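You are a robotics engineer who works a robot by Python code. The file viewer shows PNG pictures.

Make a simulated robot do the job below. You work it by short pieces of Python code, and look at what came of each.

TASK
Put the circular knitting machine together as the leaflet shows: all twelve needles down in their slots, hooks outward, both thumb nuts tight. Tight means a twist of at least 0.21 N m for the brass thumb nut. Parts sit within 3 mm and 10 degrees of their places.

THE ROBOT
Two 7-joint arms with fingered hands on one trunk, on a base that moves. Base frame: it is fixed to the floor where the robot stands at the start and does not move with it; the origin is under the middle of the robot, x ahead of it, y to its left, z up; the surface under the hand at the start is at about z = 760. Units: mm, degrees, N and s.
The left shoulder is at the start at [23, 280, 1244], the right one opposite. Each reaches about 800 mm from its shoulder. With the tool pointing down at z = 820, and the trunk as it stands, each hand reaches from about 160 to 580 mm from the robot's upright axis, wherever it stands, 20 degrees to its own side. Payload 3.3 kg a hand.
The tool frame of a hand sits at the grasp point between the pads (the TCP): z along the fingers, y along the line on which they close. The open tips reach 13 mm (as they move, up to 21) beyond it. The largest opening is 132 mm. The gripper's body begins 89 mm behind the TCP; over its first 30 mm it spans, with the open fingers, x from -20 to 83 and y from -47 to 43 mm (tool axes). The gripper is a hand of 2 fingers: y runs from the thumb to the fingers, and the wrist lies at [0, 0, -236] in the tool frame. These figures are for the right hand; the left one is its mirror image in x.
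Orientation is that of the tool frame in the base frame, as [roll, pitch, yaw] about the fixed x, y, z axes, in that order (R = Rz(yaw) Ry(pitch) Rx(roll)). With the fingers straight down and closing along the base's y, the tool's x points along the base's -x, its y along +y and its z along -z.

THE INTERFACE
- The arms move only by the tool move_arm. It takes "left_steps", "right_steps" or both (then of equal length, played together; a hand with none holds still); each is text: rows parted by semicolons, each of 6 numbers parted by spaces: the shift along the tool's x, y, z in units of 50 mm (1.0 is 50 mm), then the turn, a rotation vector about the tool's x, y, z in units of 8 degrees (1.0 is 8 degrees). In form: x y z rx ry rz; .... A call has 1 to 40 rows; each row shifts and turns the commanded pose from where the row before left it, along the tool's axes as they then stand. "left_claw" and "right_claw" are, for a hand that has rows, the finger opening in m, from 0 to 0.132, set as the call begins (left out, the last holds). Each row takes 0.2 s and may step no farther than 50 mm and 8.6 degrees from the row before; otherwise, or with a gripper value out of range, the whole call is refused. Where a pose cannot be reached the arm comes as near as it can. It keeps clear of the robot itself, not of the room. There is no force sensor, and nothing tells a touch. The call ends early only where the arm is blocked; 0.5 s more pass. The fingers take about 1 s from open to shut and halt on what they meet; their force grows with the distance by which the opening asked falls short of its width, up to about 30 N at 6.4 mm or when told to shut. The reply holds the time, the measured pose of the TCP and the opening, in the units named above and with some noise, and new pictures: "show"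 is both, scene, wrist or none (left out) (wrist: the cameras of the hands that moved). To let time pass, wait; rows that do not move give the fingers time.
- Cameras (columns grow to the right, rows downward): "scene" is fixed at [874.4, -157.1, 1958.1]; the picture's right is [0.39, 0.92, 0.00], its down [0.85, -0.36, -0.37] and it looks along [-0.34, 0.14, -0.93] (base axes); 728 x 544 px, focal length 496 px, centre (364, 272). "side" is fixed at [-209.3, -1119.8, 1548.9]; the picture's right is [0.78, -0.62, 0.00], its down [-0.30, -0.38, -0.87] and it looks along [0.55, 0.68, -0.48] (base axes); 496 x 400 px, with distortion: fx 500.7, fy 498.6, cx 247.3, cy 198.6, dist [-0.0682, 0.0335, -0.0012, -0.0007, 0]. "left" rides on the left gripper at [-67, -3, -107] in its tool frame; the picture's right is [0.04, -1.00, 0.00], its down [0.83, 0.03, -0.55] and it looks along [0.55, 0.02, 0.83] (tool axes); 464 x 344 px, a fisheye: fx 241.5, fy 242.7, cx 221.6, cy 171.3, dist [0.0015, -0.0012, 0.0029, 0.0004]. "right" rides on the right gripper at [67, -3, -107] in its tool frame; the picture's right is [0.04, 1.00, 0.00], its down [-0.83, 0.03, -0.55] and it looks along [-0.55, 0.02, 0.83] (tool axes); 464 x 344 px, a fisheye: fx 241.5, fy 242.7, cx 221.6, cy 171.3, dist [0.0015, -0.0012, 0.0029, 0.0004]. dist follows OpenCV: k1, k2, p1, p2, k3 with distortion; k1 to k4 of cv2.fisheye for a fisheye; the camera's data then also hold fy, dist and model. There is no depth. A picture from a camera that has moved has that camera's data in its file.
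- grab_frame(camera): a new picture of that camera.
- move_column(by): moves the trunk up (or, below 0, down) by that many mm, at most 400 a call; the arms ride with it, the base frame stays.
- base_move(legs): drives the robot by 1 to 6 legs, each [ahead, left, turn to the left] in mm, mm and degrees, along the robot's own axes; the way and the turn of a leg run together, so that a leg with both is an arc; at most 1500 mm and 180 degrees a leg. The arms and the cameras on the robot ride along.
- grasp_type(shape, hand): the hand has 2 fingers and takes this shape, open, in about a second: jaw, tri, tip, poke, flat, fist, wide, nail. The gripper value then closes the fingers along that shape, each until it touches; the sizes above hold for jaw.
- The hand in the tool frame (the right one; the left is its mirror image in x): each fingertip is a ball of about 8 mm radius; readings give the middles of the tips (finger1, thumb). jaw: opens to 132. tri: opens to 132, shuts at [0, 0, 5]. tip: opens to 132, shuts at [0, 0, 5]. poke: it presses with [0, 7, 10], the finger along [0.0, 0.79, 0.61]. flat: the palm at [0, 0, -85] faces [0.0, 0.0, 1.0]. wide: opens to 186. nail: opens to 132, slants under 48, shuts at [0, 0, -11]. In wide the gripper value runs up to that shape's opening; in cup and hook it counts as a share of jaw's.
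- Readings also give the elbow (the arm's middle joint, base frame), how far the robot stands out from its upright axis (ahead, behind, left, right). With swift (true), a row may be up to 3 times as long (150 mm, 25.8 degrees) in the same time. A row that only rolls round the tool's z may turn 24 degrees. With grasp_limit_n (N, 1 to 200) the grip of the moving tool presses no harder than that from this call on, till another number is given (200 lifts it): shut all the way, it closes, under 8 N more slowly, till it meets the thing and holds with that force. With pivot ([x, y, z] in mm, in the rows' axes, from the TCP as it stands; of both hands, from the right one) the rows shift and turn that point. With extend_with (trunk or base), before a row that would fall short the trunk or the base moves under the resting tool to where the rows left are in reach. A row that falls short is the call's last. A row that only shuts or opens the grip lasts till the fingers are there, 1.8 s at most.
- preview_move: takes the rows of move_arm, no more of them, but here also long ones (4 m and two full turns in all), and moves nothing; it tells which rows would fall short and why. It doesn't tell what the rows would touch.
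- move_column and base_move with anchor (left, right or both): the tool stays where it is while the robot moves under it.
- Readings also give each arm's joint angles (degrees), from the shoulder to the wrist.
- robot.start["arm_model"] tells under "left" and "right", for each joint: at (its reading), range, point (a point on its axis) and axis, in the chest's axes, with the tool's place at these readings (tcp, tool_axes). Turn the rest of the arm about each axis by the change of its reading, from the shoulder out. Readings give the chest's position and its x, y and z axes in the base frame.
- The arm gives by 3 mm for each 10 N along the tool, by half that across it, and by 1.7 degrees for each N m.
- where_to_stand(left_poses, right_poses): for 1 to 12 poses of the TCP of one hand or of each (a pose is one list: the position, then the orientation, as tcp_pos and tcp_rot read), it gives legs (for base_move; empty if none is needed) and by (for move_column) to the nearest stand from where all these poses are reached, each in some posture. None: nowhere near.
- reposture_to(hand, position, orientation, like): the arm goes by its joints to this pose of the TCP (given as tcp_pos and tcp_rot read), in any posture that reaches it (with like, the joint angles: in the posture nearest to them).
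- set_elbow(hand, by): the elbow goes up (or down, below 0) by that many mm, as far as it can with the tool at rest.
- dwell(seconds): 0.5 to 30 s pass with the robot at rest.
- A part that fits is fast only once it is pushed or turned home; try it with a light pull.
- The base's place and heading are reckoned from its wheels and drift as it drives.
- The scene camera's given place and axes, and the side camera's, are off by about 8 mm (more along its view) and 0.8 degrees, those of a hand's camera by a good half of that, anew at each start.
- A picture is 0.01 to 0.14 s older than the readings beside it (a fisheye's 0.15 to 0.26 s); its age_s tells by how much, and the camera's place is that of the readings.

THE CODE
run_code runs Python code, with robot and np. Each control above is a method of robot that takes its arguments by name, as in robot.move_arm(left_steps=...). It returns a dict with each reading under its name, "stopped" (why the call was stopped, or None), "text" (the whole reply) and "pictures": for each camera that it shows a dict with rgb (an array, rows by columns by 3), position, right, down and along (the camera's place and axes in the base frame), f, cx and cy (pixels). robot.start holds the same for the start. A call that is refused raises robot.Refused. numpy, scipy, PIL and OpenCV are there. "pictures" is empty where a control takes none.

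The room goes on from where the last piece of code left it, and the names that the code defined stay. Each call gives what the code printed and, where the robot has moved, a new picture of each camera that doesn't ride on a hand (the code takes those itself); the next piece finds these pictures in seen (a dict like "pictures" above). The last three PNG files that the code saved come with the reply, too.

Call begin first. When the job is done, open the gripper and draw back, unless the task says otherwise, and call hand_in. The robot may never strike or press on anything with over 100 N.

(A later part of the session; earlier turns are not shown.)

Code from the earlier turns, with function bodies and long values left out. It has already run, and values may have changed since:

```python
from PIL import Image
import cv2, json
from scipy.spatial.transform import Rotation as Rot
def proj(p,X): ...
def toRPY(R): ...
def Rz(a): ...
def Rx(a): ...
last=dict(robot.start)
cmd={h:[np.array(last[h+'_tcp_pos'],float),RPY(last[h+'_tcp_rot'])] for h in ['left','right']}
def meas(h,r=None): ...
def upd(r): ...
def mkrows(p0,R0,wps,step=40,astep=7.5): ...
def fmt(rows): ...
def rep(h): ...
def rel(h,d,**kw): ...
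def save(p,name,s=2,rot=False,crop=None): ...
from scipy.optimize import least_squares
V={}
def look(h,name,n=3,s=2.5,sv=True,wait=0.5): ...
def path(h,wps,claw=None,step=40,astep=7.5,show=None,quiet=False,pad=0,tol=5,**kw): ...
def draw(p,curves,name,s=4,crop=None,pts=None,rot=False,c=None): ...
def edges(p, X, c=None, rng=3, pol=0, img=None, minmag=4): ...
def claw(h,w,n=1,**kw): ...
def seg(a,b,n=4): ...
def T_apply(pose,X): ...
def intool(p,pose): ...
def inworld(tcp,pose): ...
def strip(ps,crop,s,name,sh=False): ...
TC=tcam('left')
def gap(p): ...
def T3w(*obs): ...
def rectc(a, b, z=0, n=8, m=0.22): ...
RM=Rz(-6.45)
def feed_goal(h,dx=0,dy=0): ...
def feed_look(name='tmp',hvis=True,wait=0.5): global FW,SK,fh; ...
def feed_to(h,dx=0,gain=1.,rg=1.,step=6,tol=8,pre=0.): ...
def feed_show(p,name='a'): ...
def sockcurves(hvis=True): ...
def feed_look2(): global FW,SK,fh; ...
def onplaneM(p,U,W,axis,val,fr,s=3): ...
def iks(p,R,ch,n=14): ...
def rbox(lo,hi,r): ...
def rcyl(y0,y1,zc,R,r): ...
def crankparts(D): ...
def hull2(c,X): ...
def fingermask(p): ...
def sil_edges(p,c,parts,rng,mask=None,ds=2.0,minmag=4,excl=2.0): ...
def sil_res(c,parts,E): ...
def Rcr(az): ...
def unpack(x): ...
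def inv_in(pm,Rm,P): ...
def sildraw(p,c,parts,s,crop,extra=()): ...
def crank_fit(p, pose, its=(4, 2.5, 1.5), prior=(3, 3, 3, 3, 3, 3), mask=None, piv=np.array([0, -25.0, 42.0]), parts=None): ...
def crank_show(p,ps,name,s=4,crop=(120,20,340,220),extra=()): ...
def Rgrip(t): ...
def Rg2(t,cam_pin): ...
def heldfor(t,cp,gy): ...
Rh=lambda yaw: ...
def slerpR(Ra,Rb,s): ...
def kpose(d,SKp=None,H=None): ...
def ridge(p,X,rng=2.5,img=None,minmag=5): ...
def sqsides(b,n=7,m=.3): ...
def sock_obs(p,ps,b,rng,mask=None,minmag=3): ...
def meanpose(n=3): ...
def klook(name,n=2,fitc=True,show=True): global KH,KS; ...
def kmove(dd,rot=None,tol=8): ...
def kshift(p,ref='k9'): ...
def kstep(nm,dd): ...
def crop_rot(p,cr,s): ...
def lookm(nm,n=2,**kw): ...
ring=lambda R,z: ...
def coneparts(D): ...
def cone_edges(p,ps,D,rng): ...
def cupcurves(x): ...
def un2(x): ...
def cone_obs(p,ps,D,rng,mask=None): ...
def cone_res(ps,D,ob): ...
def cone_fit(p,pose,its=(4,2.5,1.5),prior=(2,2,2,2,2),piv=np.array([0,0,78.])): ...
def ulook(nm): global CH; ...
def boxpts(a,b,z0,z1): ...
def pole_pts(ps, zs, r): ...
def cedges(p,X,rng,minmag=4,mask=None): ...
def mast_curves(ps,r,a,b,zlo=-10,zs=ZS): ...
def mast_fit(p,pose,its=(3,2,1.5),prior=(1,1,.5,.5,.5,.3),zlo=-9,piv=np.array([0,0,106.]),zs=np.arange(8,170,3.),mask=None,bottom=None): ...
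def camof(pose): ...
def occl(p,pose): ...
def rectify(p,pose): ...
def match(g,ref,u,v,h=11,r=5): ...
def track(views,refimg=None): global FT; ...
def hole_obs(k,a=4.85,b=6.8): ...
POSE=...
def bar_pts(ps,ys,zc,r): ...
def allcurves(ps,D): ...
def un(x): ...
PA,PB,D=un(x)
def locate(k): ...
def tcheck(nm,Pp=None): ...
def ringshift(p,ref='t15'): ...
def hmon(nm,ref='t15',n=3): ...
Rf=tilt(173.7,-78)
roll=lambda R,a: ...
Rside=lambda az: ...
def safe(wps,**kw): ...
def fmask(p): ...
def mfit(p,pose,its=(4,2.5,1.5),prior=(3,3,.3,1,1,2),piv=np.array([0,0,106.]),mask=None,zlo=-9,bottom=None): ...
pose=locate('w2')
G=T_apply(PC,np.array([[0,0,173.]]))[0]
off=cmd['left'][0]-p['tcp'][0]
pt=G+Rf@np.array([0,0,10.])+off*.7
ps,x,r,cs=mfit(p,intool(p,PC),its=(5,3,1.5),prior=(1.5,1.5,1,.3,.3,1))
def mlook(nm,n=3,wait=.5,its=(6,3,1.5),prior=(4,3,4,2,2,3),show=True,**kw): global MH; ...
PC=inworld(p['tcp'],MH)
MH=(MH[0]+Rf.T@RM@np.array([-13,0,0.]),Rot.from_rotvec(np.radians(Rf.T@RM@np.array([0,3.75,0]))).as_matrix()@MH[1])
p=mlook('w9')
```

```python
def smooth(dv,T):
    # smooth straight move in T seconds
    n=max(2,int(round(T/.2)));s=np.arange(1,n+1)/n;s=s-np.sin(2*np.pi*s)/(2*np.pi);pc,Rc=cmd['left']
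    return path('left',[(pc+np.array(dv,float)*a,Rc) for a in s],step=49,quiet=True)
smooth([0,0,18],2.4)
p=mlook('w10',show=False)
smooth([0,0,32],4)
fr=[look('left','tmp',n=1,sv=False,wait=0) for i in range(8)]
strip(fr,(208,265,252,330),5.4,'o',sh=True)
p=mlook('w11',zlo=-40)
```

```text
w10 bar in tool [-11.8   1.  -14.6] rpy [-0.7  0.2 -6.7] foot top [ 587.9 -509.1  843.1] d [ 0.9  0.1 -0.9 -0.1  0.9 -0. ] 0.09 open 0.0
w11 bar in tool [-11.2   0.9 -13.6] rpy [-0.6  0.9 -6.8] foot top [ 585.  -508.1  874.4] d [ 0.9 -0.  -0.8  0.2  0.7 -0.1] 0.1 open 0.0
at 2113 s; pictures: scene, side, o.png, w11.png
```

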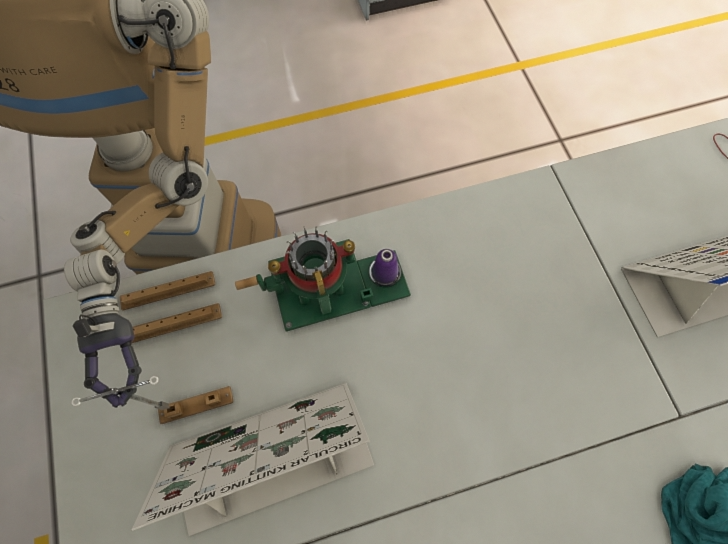

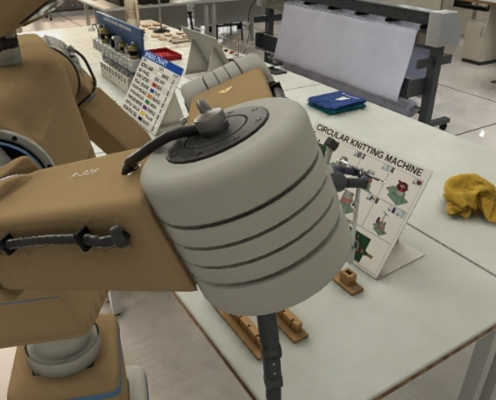

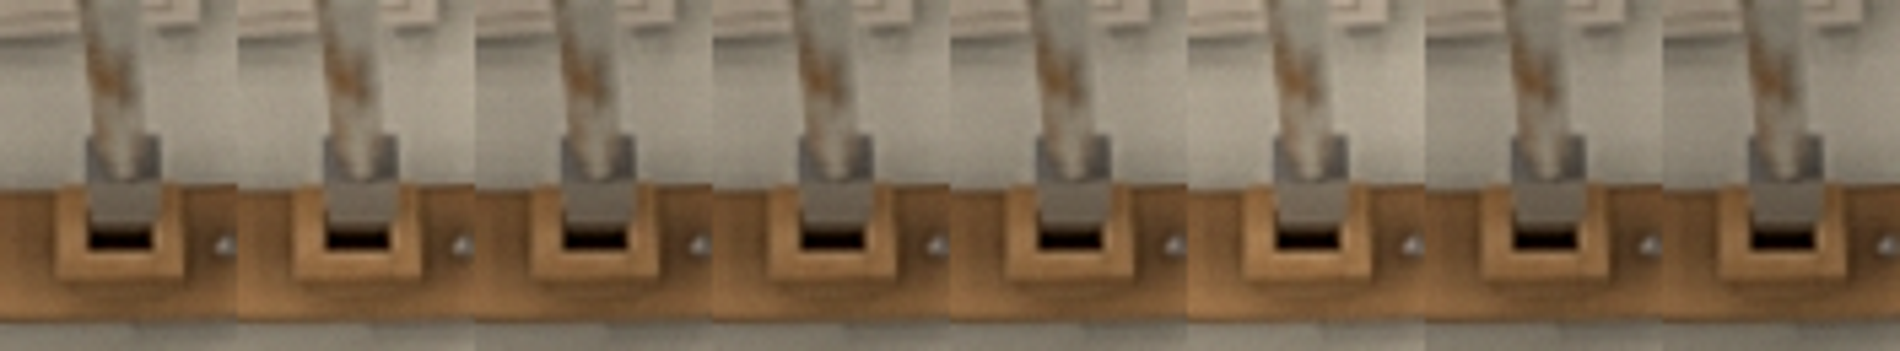

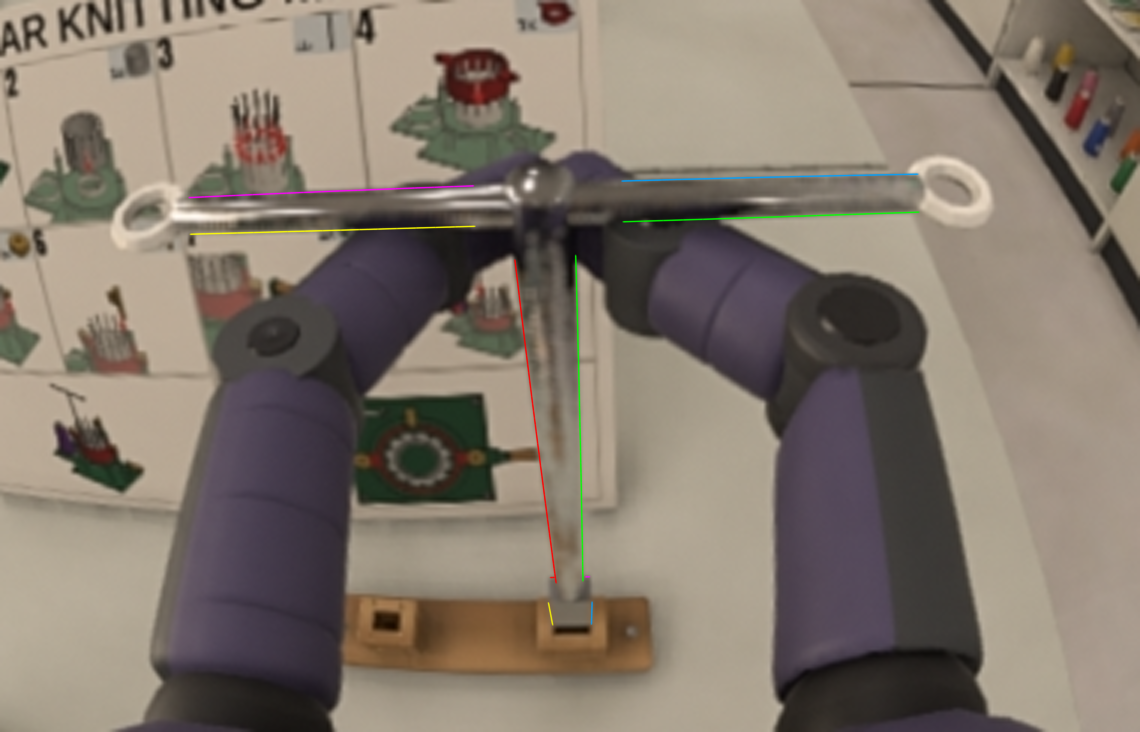

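```python
def smooth_to(pt,T):
    n=max(2,int(round(T/.2)));s=np.arange(1,n+1)/n;s=s-np.sin(2*np.pi*s)/(2*np.pi);pc,Rc=cmd['left'];wps=[(pc+(np.array(pt,float)-pc)*a,Rc) for a in s]
    rows,_,_=mkrows(pc,Rc,wps,49,7.5);r=robot.preview_move(left_steps=fmt(rows))
    if 'every row' not in r['text']: print(r['text']);raise RuntimeError('short')
    return path('left',wps,step=49)
print(cmd['left'][0])
smooth_to([598,-400,1066],5)
p=mlook('w12',zlo=-40,show=False)
smooth_to([594,-220,1068],7)
p=mlook('w13',zlo=-40,show=False)
smooth_to([590,-20,1068],7.6)
p=mlook('w14',zlo=-40)
strip([V[k] for k in ('w11','w12','w13','w14')],(205,265,260,335),8,'o',sh=True)
```

```text
[ 600.25 -508.24 1058.11]
left pos [ 596.2 -399.6 1067.6] rot [-179.8   78.1  173.8] err [-1.8  0.4  1.6] aerr [-0.05 -0.09 -0.1 ] open 0.0 q [ 27.  14. -45.  94.  59. -43.  93.] t 2118.9
w12 bar in tool [-13.    1.  -15.7] rpy [-0.8  0.3 -7.5] foot top [ 582.3 -399.7  884.7] d [-1.7  0.1  2.1 -0.2 -0.5 -0.3] 0.09 open 0.0
left pos [ 593.1 -219.5 1068.6] rot [-179.6   78.2  174.3] err [-0.9  0.5  0.6] aerr [-0.1  -0.19  0.21] open 0.0 q [  5.  49. -29. 114.  38. -44. 124.] t 2126.9
w13 bar in tool [-11.3   1.1 -12.5] rpy [-0.7  1.  -7.2] foot top [ 579.6 -219.3  883.5] d [ 2.8  0.2 -2.2  0.2  0.8 -0.1] 0.17 open 0.0
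left pos [ 588.2  -19.8 1067.1] rot [-179.4   78.1  174.4] err [-1.8  0.2 -0.9] aerr [-0.13 -0.09  0.11] open 0.0 q [-21.  36.  38. 105. -19. -17. 135.] t 2135.9
w14 bar in tool [16.3  3.6 33.9] rpy [-1.5 10.3 -9.1] foot top [582.3 -18.9 848.7] d [ 40.4   3.6 -35.7  -0.6   9.3  -1.7] 0.22 open 0.0
at 2136 s; pictures: scene, side, w14.png, o.png
```

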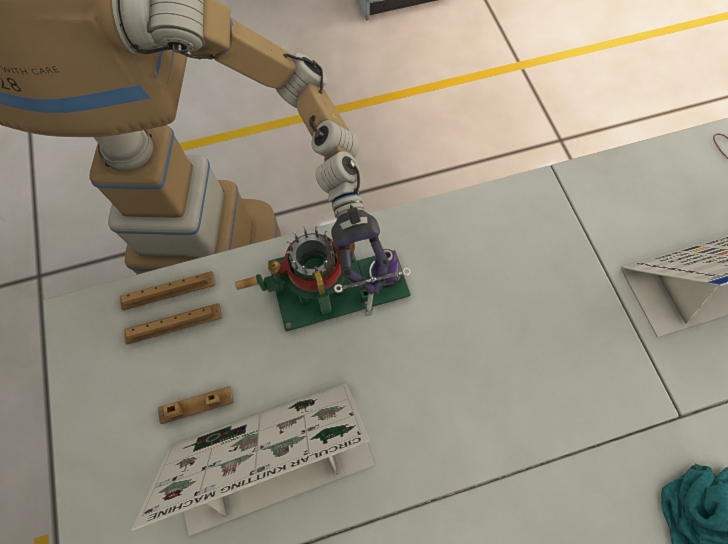

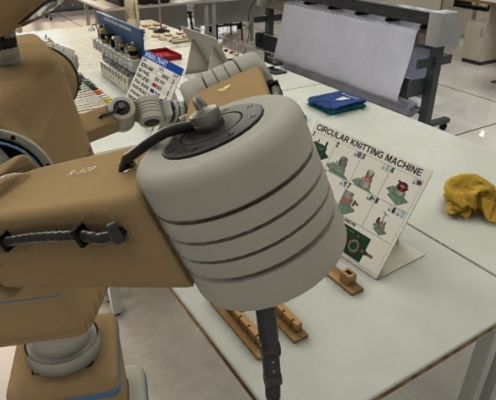

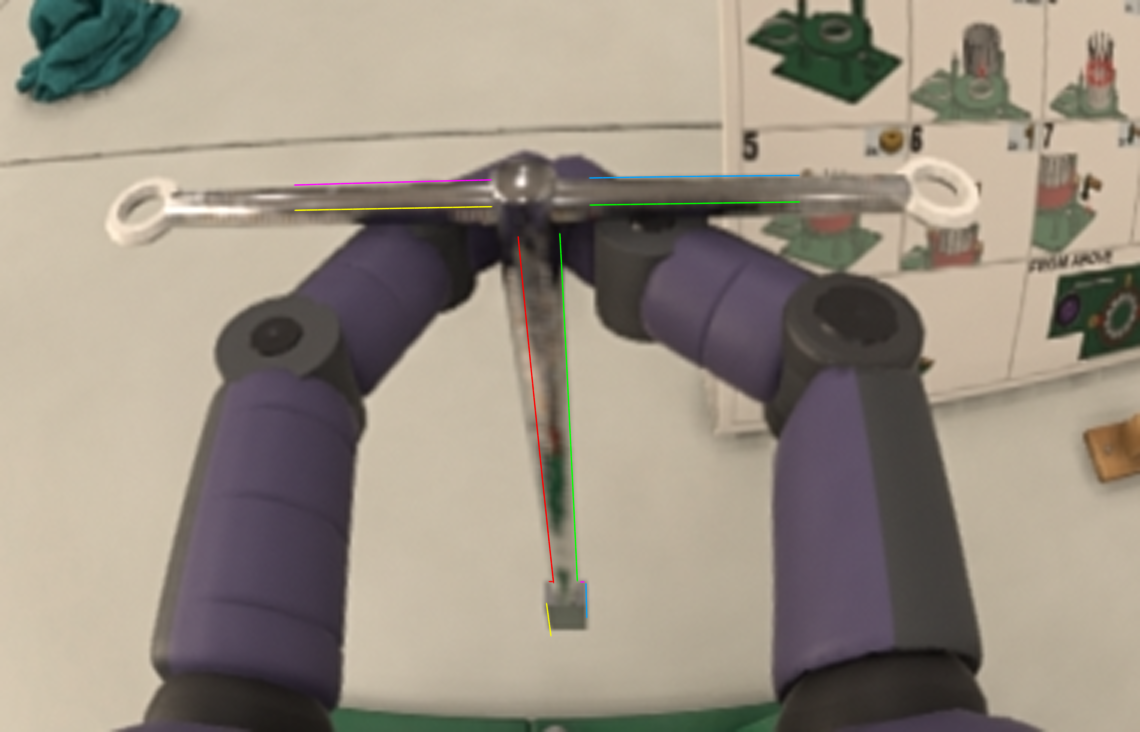

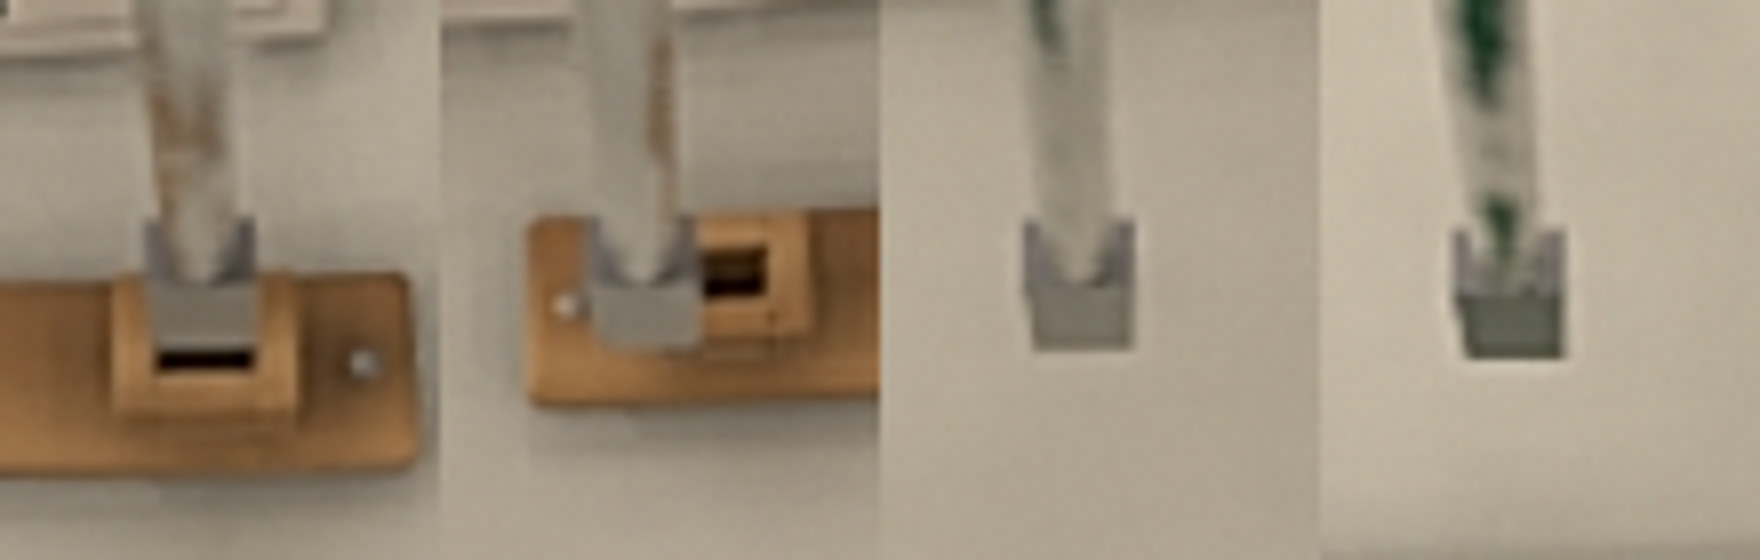

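```python
print(last['left_fingertips'])
claw('left',4,4)
p=look('left','w15',sv=False)
strip([V[k] for k in ('w11','w14','w15')],(40,140,400,330),1.75,'o')
strip([V[k] for k in ('w11','w14','w15')],(160,140,290,230),4.8,'o2')
```

```text
[[-0.4, 3.9, 4.8], [-0.6, -3.5, 2.6]]
open 1.1 [[0.0, 5.3, 2.8], [0.3, -6.5, 3.8]]
at 2139 s; pictures: scene, side, o.png, o2.png
```

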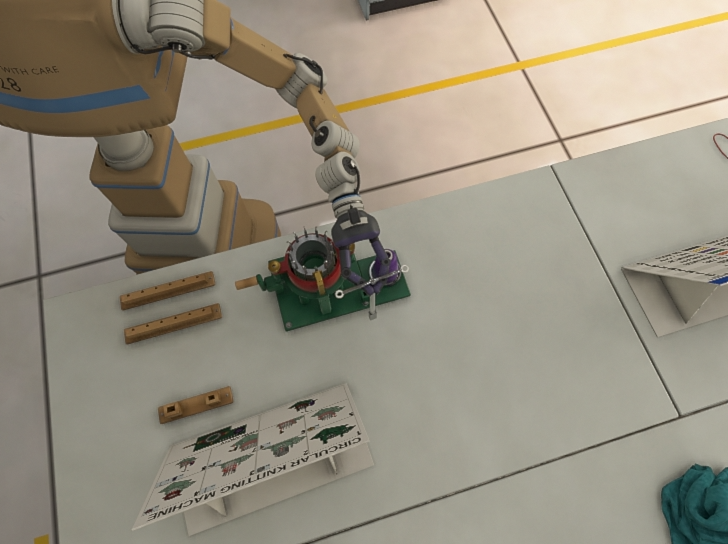

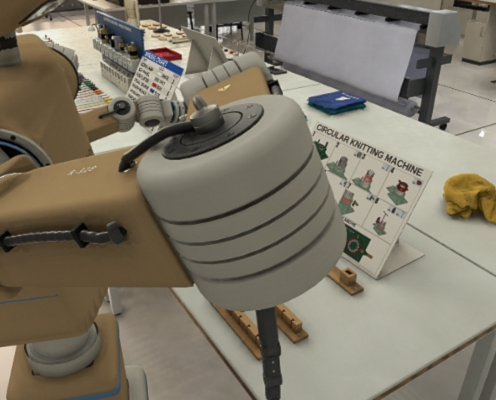

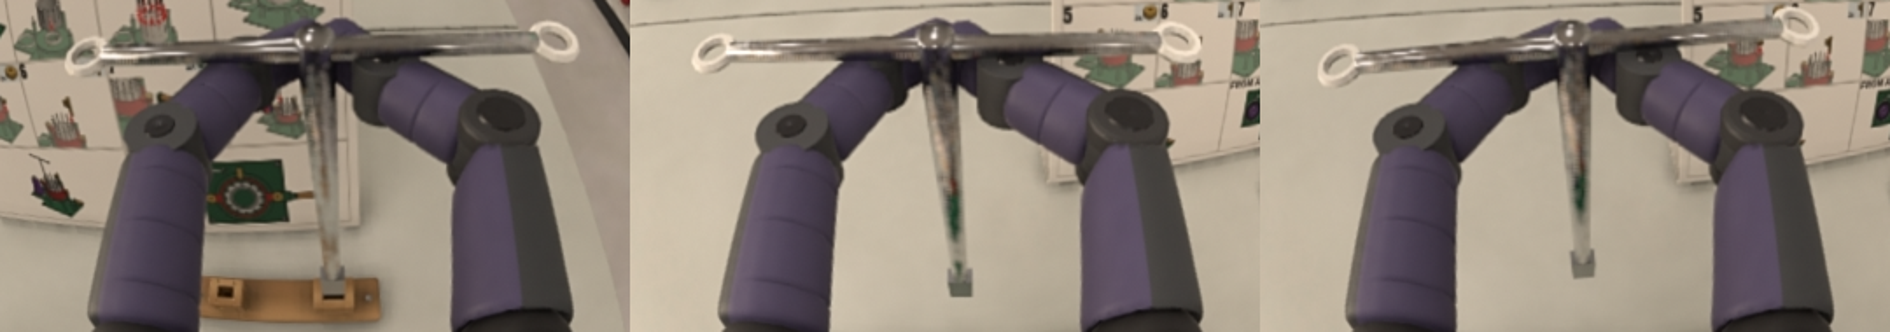

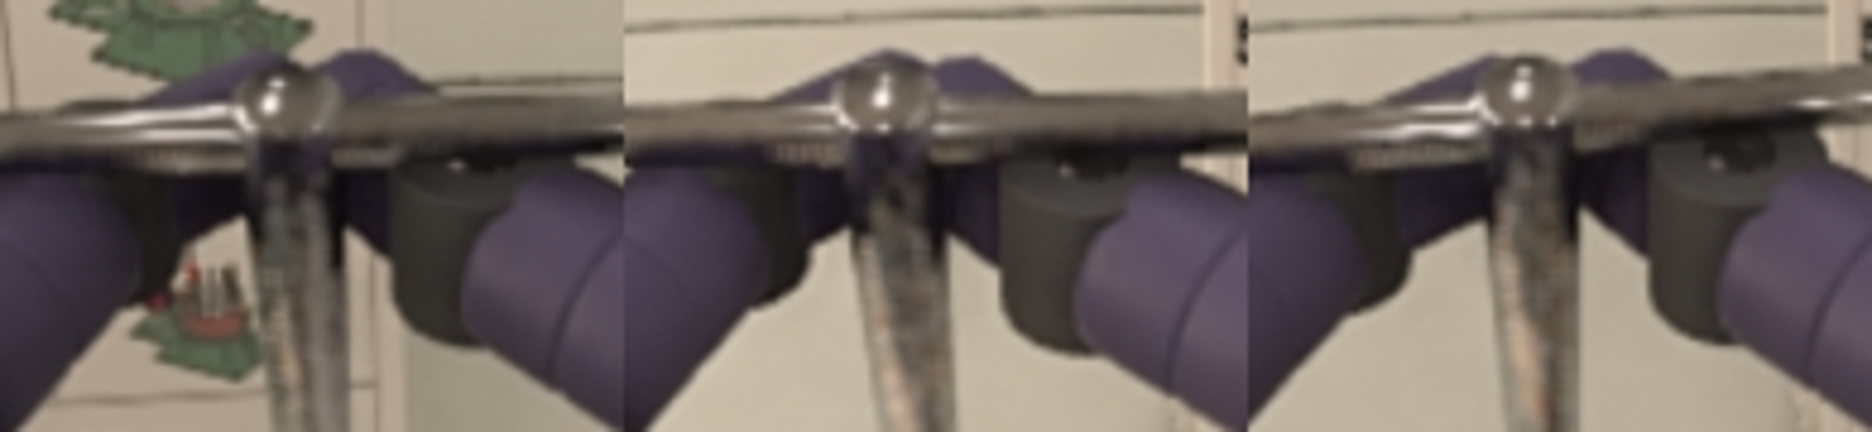

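```python
upd(robot.dwell(seconds=3))
fr=[look('left','tmp',n=1,sv=False,wait=0) for i in range(8)]
strip(fr,(203,265,247,330),5.4,'o',sh=True);print(last['left_opening'],last['left_fingertips'])
p=lookm('w16',sv=False)
ims=[]
for k,cr in (('w3',(55,130,105,180)),('w3',(340,120,390,170)),('w16',(62,152,112,202)),('w16',(322,128,372,178))):
    ims.append(draw(V[k],[],None,s=9,crop=cr,c=TC))
Image.fromarray(np.hstack(ims)).save('o2.png');save(p,'w16',3)
```

```text
3.4 [[0.3, 8.9, 5.9], [0.3, -8.9, 4.1]]
at 2143 s; pictures: scene, side, o.png, o2.png, w16.png
```

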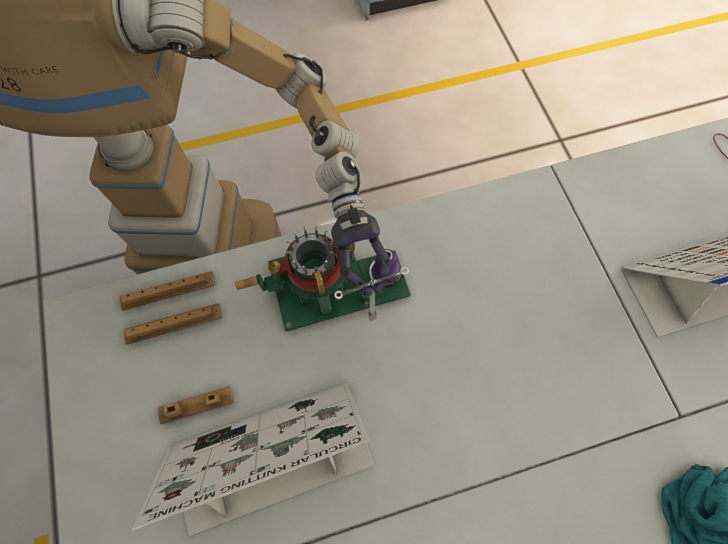

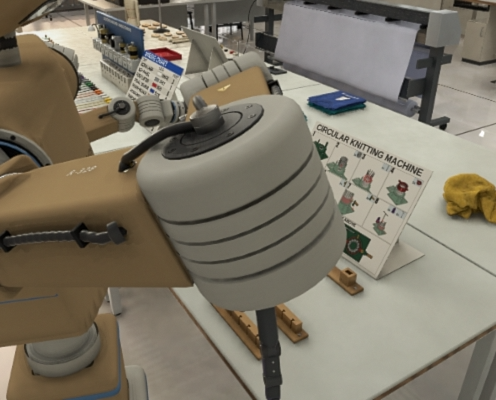

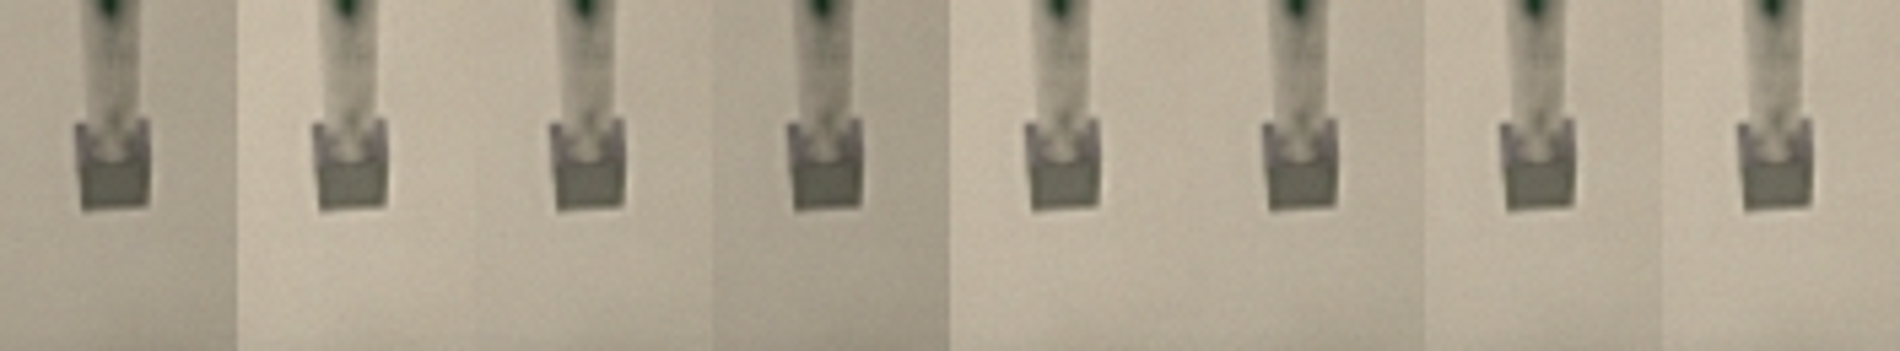

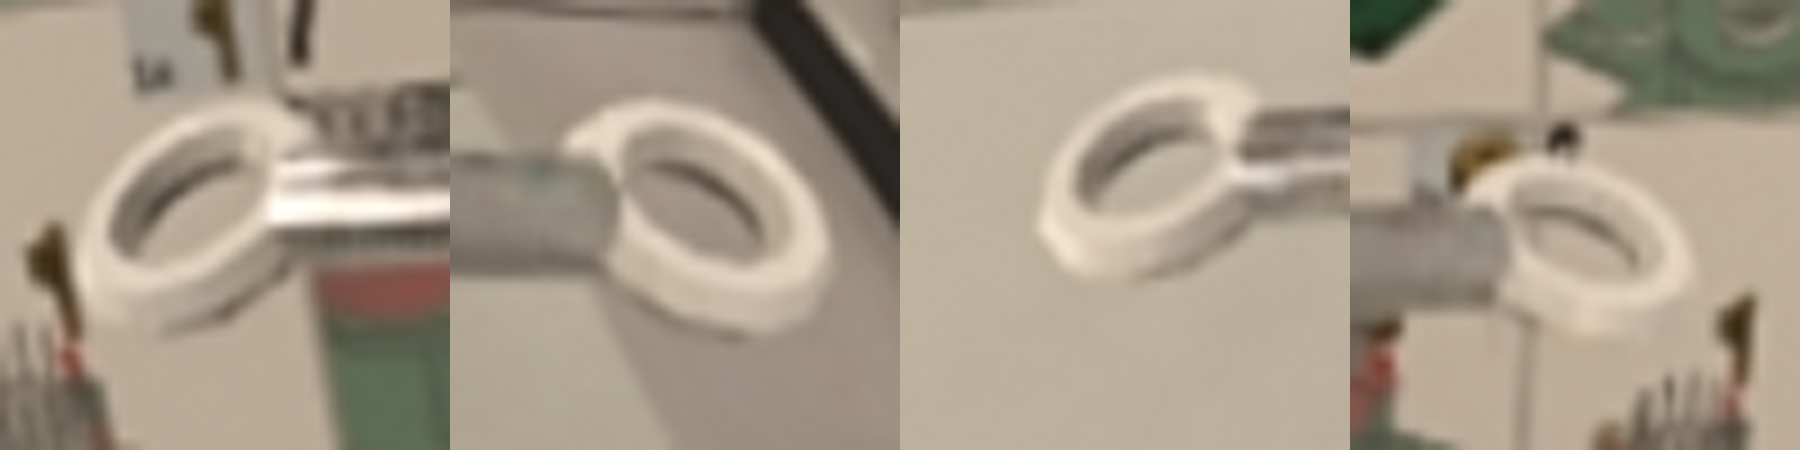

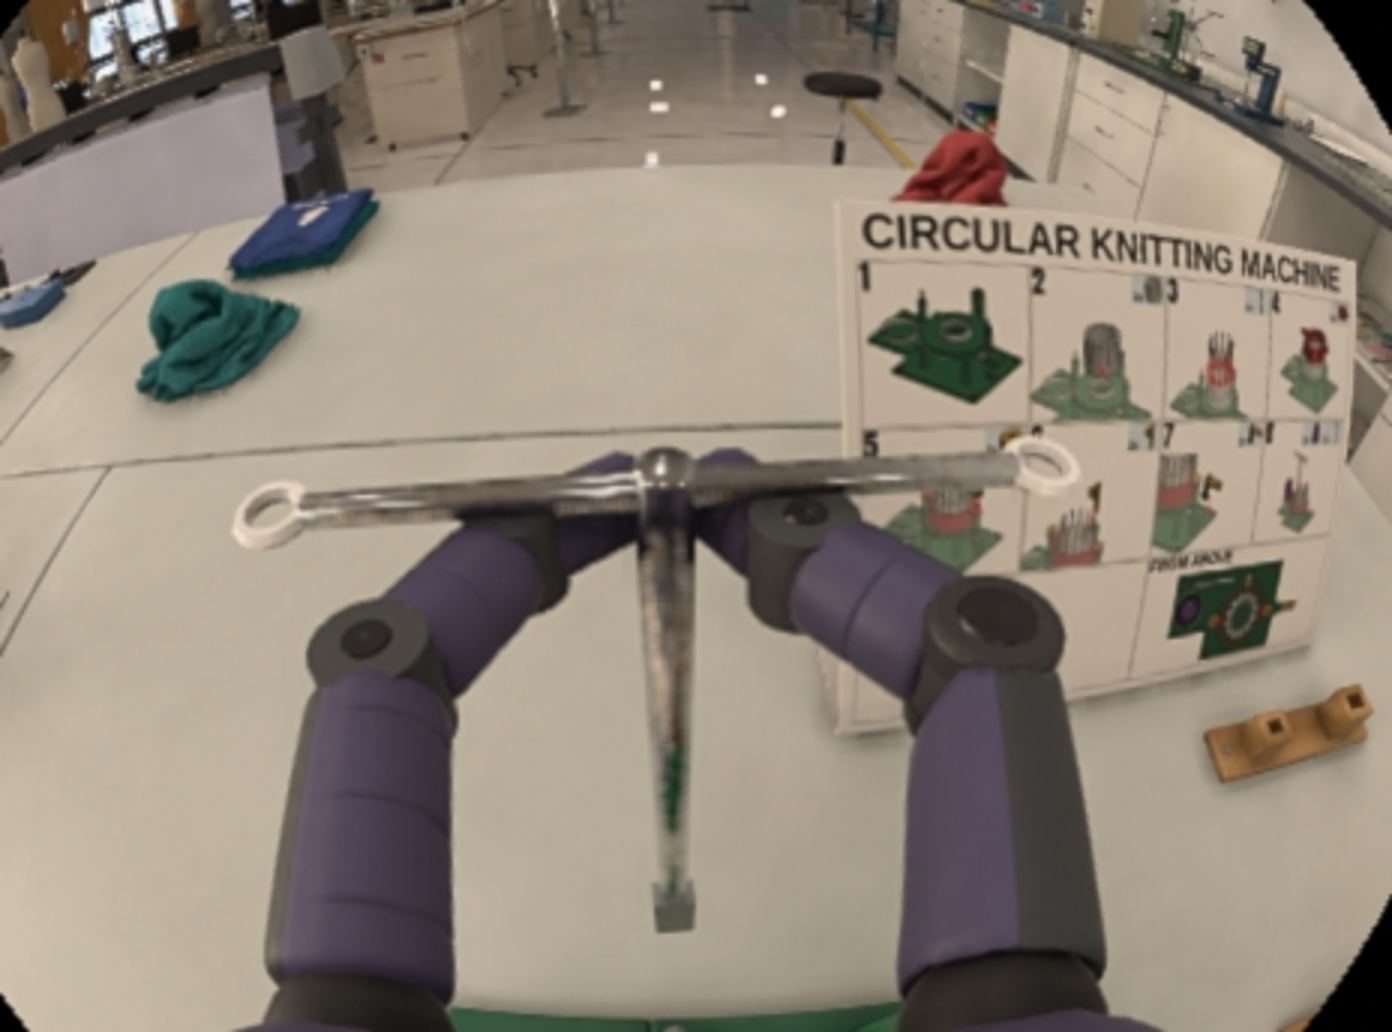

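```python
locate('w3')
RA=np.radians(np.arange(0,360,10.))
def ringc(s,RP): 
    a=RA[np.abs(((RA-(-s*np.pi/2))+np.pi)%(2*np.pi)-np.pi)>np.radians(50)];a=np.sort((a+s*np.pi/2)%(2*np.pi))-s*np.pi/2
    return np.c_[RP[2]*np.cos(a),s*RP[0]+RP[2]*np.sin(a),np.full(len(a),RP[1])]
def gw(p): return cv2.GaussianBlur(p['rgb'].astype(float).mean(2),(0,0),.6)
RP=np.array([71.,200.8,6.6]);Pw=inworld(POSE['w2'],mfit(V['w2'],inv_in(*POSE['w2'],PB),its=(7,4,2.5,1.5))[0])
L_=T3w(('w2',374,270),('w3',190*1.2,380*1.2));R_=T3w(('w2',939,242),('w3',920*1.2,355*1.2));print(np.linalg.norm(L_-R_)/2)
x=np.r_[np.zeros(6),np.linalg.norm(L_-R_)/2,200.8,6.6]
def un(x): return (Pw[0]+x[:3],Pw[1]@Rot.from_rotvec(np.radians(x[3:6])).as_matrix()),x[6:]
for rg in (5,3,2):
    P_,RP=un(x);Os=[(k,s_,ridge(V[k],T_apply(inv_in(*POSE[k],P_),ringc(s_,RP)),rg,gw(V[k]),2)) for k in ('w2','w3') for s_ in (-1,1)]
    def f(x):
        P_,RP=un(x)
        return np.concatenate([((proj(TC,T_apply(inv_in(*POSE[k],P_),ringc(s_,RP))[[e[0] for e in E]])-np.array([e[1] for e in E]))*np.array([e[2] for e in E])).sum(1) for k,s_,E in Os]+[x[:6]/[.3,.3,.1,.2,.2,.5]*.5])
    s=least_squares(f,x,loss='cauchy',f_scale=.3);x=s.x
P_,RP=un(x);print(x.round(2),np.median(np.abs(s.fun)),[len(o[2]) for o in Os])
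def mcurves(ps,L=47.,bar=True):
    D=[4.87,5.,8.,198.8,3.0];cs=[T_apply(ps,ringc(s_,RP)) for s_ in (-1,1)]
    for ys in (np.arange(-60,-34,3.),np.arange(36,61,3.)): cs+=bar_pts(ps,ys,D[3],D[4])
    a,b=D[1:3]
    for sy in (-1,1):
        cs.append(T_apply(ps,np.vstack([seg([a-1.5,sy*b,0],[-a,sy*b,0],4)])));cs.append(T_apply(ps,seg([-a,sy*b,-4],[-a,sy*b,-L+7],6)))
    cs.append(T_apply(ps,seg([-a,-6,-L],[-a,6,-L],8)))
    cs.append(T_apply(ps,seg([a,-7.2,0],[a,-6,0],2)));cs.append(T_apply(ps,seg([a,6,0],[a,7.2,0],2)))
    return cs
def mfit2(p,pose,its=(5,3,1.5),prior=(3,3,3,2,2,3),L=47.,usefoot=True):
    piv=np.array([0,0,198.8]);g=gw(p)
    def mk(x):
        R=pose[1]@Rot.from_rotvec(np.radians(x[3:])).as_matrix();return pose[0]+pose[1]@(piv+x[:3])-R@piv,R
    x=np.zeros(6)
    for rg in its:
        O=[ridge(p,X,rg,g,2) if j<2 else cedges(p,X,min(rg,3) if j<6 else rg) for j,X in enumerate(mcurves(mk(x),L))]
        def f(x):
            r=[((proj(TC,X[[e[0] for e in E]])-np.array([e[1] for e in E]))*np.array([e[2] for e in E])).sum(1)*(.4 if 2<=j<6 else 1) for j,(X,E) in enumerate(zip(mcurves(mk(x),L),O)) if E and (usefoot or j<6)]
            return np.concatenate(r+[x/np.array(prior)*.5])
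        s=least_squares(f,x,loss='cauchy',f_scale=.3);x=s.x
    return mk(x),x,float(np.median(np.abs(s.fun))),mcurves(mk(x),L)
# start from hand-picked points
def guess(p,pts):
    X=np.array([[0,RP[0],RP[1]],[0,-RP[0],RP[1]],[-5,0,-47.]]);uv=np.array(pts)/3-.33;R0=Rf.T@RM
    mk=lambda x:(np.array([-12,0,-13.])+x[:3]-R0@Rot.from_rotvec(np.radians(x[3:])).as_matrix()@[0,0,198.8],R0@Rot.from_rotvec(np.radians(x[3:])).as_matrix())
    return mk(least_squares(lambda x:(proj(TC,T_apply(mk(x),X))-uv).ravel(),np.zeros(6)).x)
p=V['w16'];g0=guess(p,[(270,511),(1045,463),(675,931)])
for L in (44,47,50):
    ps,x,r,cs=mfit2(p,g0,its=(3,2,1.5),L=L);W_=inworld(p['tcp'],ps);print(L,round(r,3),T_apply(ps,np.array([[0,0,198.8]]))[0].round(1),toRPY(W_[1]),T_apply(W_,np.array([[0,0,-L]]))[0].round(1))
MH,x,r,cs=mfit2(p,g0,its=(3,2,1.5))
draw(p,cs,'w16',s=4,c=TC,crop=(60,130,380,330));draw(p,cs,'o',s=14,c=TC,crop=(200,280,250,325))
```

```text
loc w3 [-2.52 -0.83 -0.14  0.01 -0.06  0.  ] 64 20 0.34
[ 580.9 -439.4 1015.1] [[-0.1, -0.1], [0.2, 0.2]]
[ 569.5 -574.  1013.8] [[-1.3, 1.3], [2.1, -1.8]]
67.5169982147468
[ -0.04  -0.75  -0.    -0.28  -0.07  -0.41  66.92 200.26   6.01] 0.11660798859687296 [25, 25, 25, 23]
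44 0.085 [-9.7  0.1 -6.3] [ 1.55  2.74 -2.04] [573.  -12.3 835.1]
47 0.073 [-9.7  0.1 -6.3] [ 1.54  2.55 -2.07] [573.6 -12.3 832.1]
50 0.08 [-9.7  0.1 -6.3] [ 1.52  2.37 -2.1 ] [574.3 -12.3 829. ]
at 2143 s; pictures: w16.png, o.png
```

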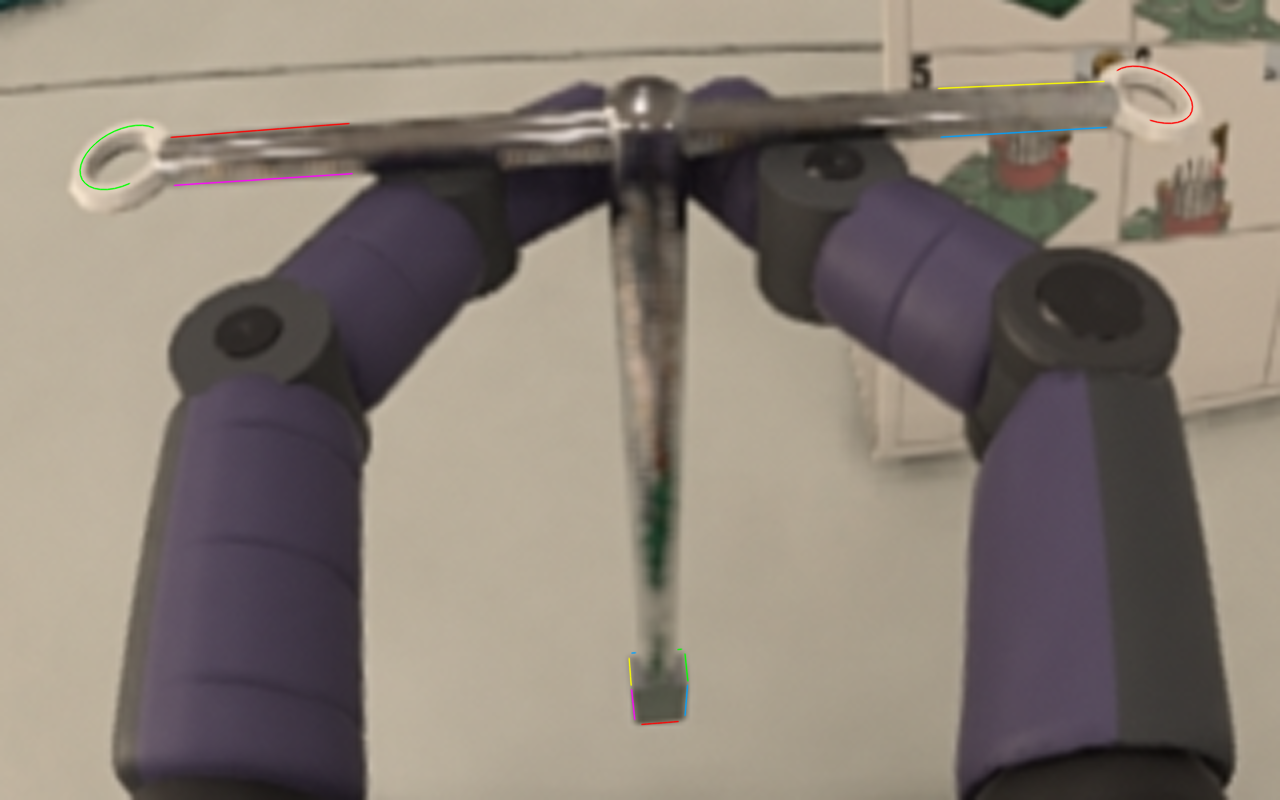

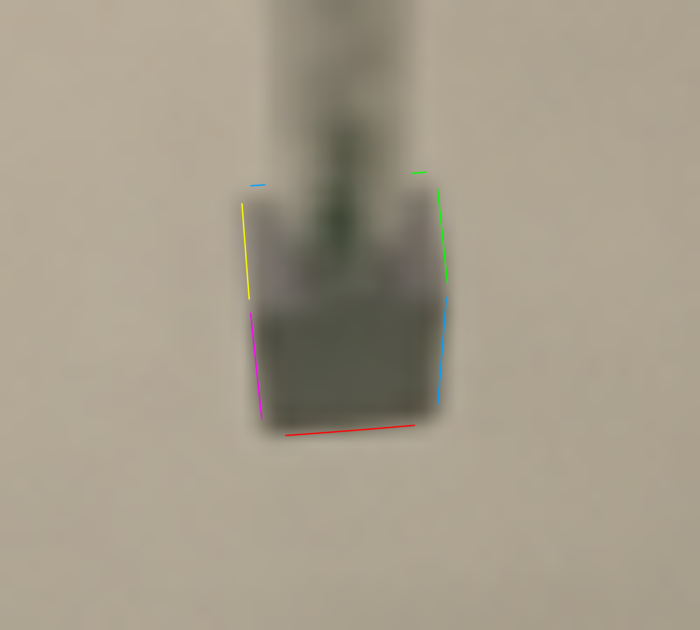

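```python
def smooth_pose(pt,Rt,T):
    n=max(2,int(round(T/.2)));s=np.arange(1,n+1)/n;s=s-np.sin(2*np.pi*s)/(2*np.pi);pc,Rc=cmd['left'];wps=[(pc+(np.array(pt,float)-pc)*a,slerpR(Rc,Rt,a)) for a in s]
    rows,_,_=mkrows(pc,Rc,wps,49,7.5);r=robot.preview_move(left_steps=fmt(rows))
    if 'every row' not in r['text']: print(r['text']);raise RuntimeError('short')
    return path('left',wps,step=49,quiet=True)
MSW=(np.array([510.7,3.5,805.3]),Rz(-6.1));BOT=np.array([[0,0,-47.]])
def wlook(nm,n=4,wait=1.0,show=True,usefoot=True,its=(4,2.5,1.5)):
    global MH,SW
    p=look('left',nm,n=n,sv=False,wait=wait);p['tcp']=meanpose(1)
    MH,x,r,cs=mfit2(p,MH,its=its,usefoot=usefoot)
    m=np.zeros((344,464),np.uint8);cv2.fillPoly(m,[np.round(hull2(TC,T_apply(MH,boxpts(5,8,-47,0)))).astype(np.int32)],1);cv2.fillPoly(m,[np.round(hull2(TC,T_apply(MH,boxpts(5,5,0,60)))).astype(np.int32)],1)
    m=cv2.dilate(m,np.ones((3,3),np.uint8))>0
    S0=intool(p,MSW);y=np.zeros(2);g=p['rgb'][...,1].astype(float);sides=rectc(5.4,8.35,0,6,.25)
    for rg in (2.5,1.5):
        S=(S0[0]+S0[1]@np.r_[y,0],S0[1]);O=[]
        for X in sides:
            O+=[(X[i],q,n_) for i,q,n_,w in edges(p,T_apply(S,X),c=TC,rng=rg,pol=0,img=g,minmag=8) if not m[int(round(q[1])),int(round(q[0]))]]
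        if len(O)<3: break
        O=[np.array(a) for a in zip(*O)]
        y=least_squares(lambda y:np.r_[((proj(TC,T_apply((S0[0]+S0[1]@np.r_[y,0],S0[1]),O[0]))-O[1])*O[2]).sum(1),y/1.5*.3],y,loss='soft_l1',f_scale=.3).x
    SW=(S0[0]+S0[1]@np.r_[y,0],S0[1]);d=SW[1].T@(T_apply(MH,BOT)[0]-SW[0]);ro=np.degrees(Rot.from_matrix(SW[1].T@MH[1]).as_rotvec())
    print(nm,'foot-socket',d.round(2),'rot',ro.round(1),'bar',T_apply(MH,np.array([[0,0,198.8]]))[0].round(1),'corr',y.round(1),len(O[0]) if len(O)==3 else 0,'res',round(r,2))
    if show:
        u,v=proj(TC,SW[0])[0].astype(int);cr=(u-25,min(v-28,294),u+25,min(v+22,344));cl=lambda a,b:np.array([[a,b,0],[-a,b,0],[-a,-b,0],[a,-b,0],[a,b,0.]])
        q=dict(p,rgb=np.clip(p['rgb']*1.5,0,255).astype(np.uint8))
        Image.fromarray(np.hstack([draw(q,[(X,(255,0,0)) for X in cs[6:]]+[(T_apply(SW,cl(5.4,8.35)),(255,255,0)),(T_apply(SW,cl(10.4,13.35)),(255,255,0))],None,s=14,crop=cr,c=TC),draw(q,[],None,s=14,crop=cr,c=TC)])).save(nm+'.png')
    return d,ro
W_=inworld(V['w16']['tcp'],MH);pc,Rc=cmd['left'];Qr=Rz(-6.1)@Rx(-1.5)@Rz(2.07)
bar=pc+Rc@T_apply(MH,np.array([[0,0,198.8]]))[0];foot=pc+Rc@T_apply(MH,BOT)[0];lag=V['w16']['tcp'][0]-pc
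newfoot=bar+Qr@(foot-bar);tgt=MSW[0]+[0,0,22]-lag
pn=bar+Qr@(pc-bar)+(tgt-newfoot);print(pn)
smooth_pose(pn,Qr@Rc,7)
d,ro=wlook('w17',wait=2);rep('left');save(V['w17'],'w17f',2.5)
```

```text
[ 527.44    0.29 1063.3 ]
w17 foot-socket [ 5.35 -0.9  21.97] rot [ 0.1  1.3 -0. ] bar [-9.6  0.2 -5.8] corr [0.3 0.5] 16 res 0.1
left pos [ 525.3    0.3 1062.4] rot [-171.6   78.2  178.2] err [-2.14  0.01 -0.9 ] aerr [-0.25 -0.17  0.31] open 3.7 q [-34.  31.  49. 109. -25.  -6. 139.] t 2152.9
at 2153 s; pictures: scene, side, w17.png, w17f.png
```

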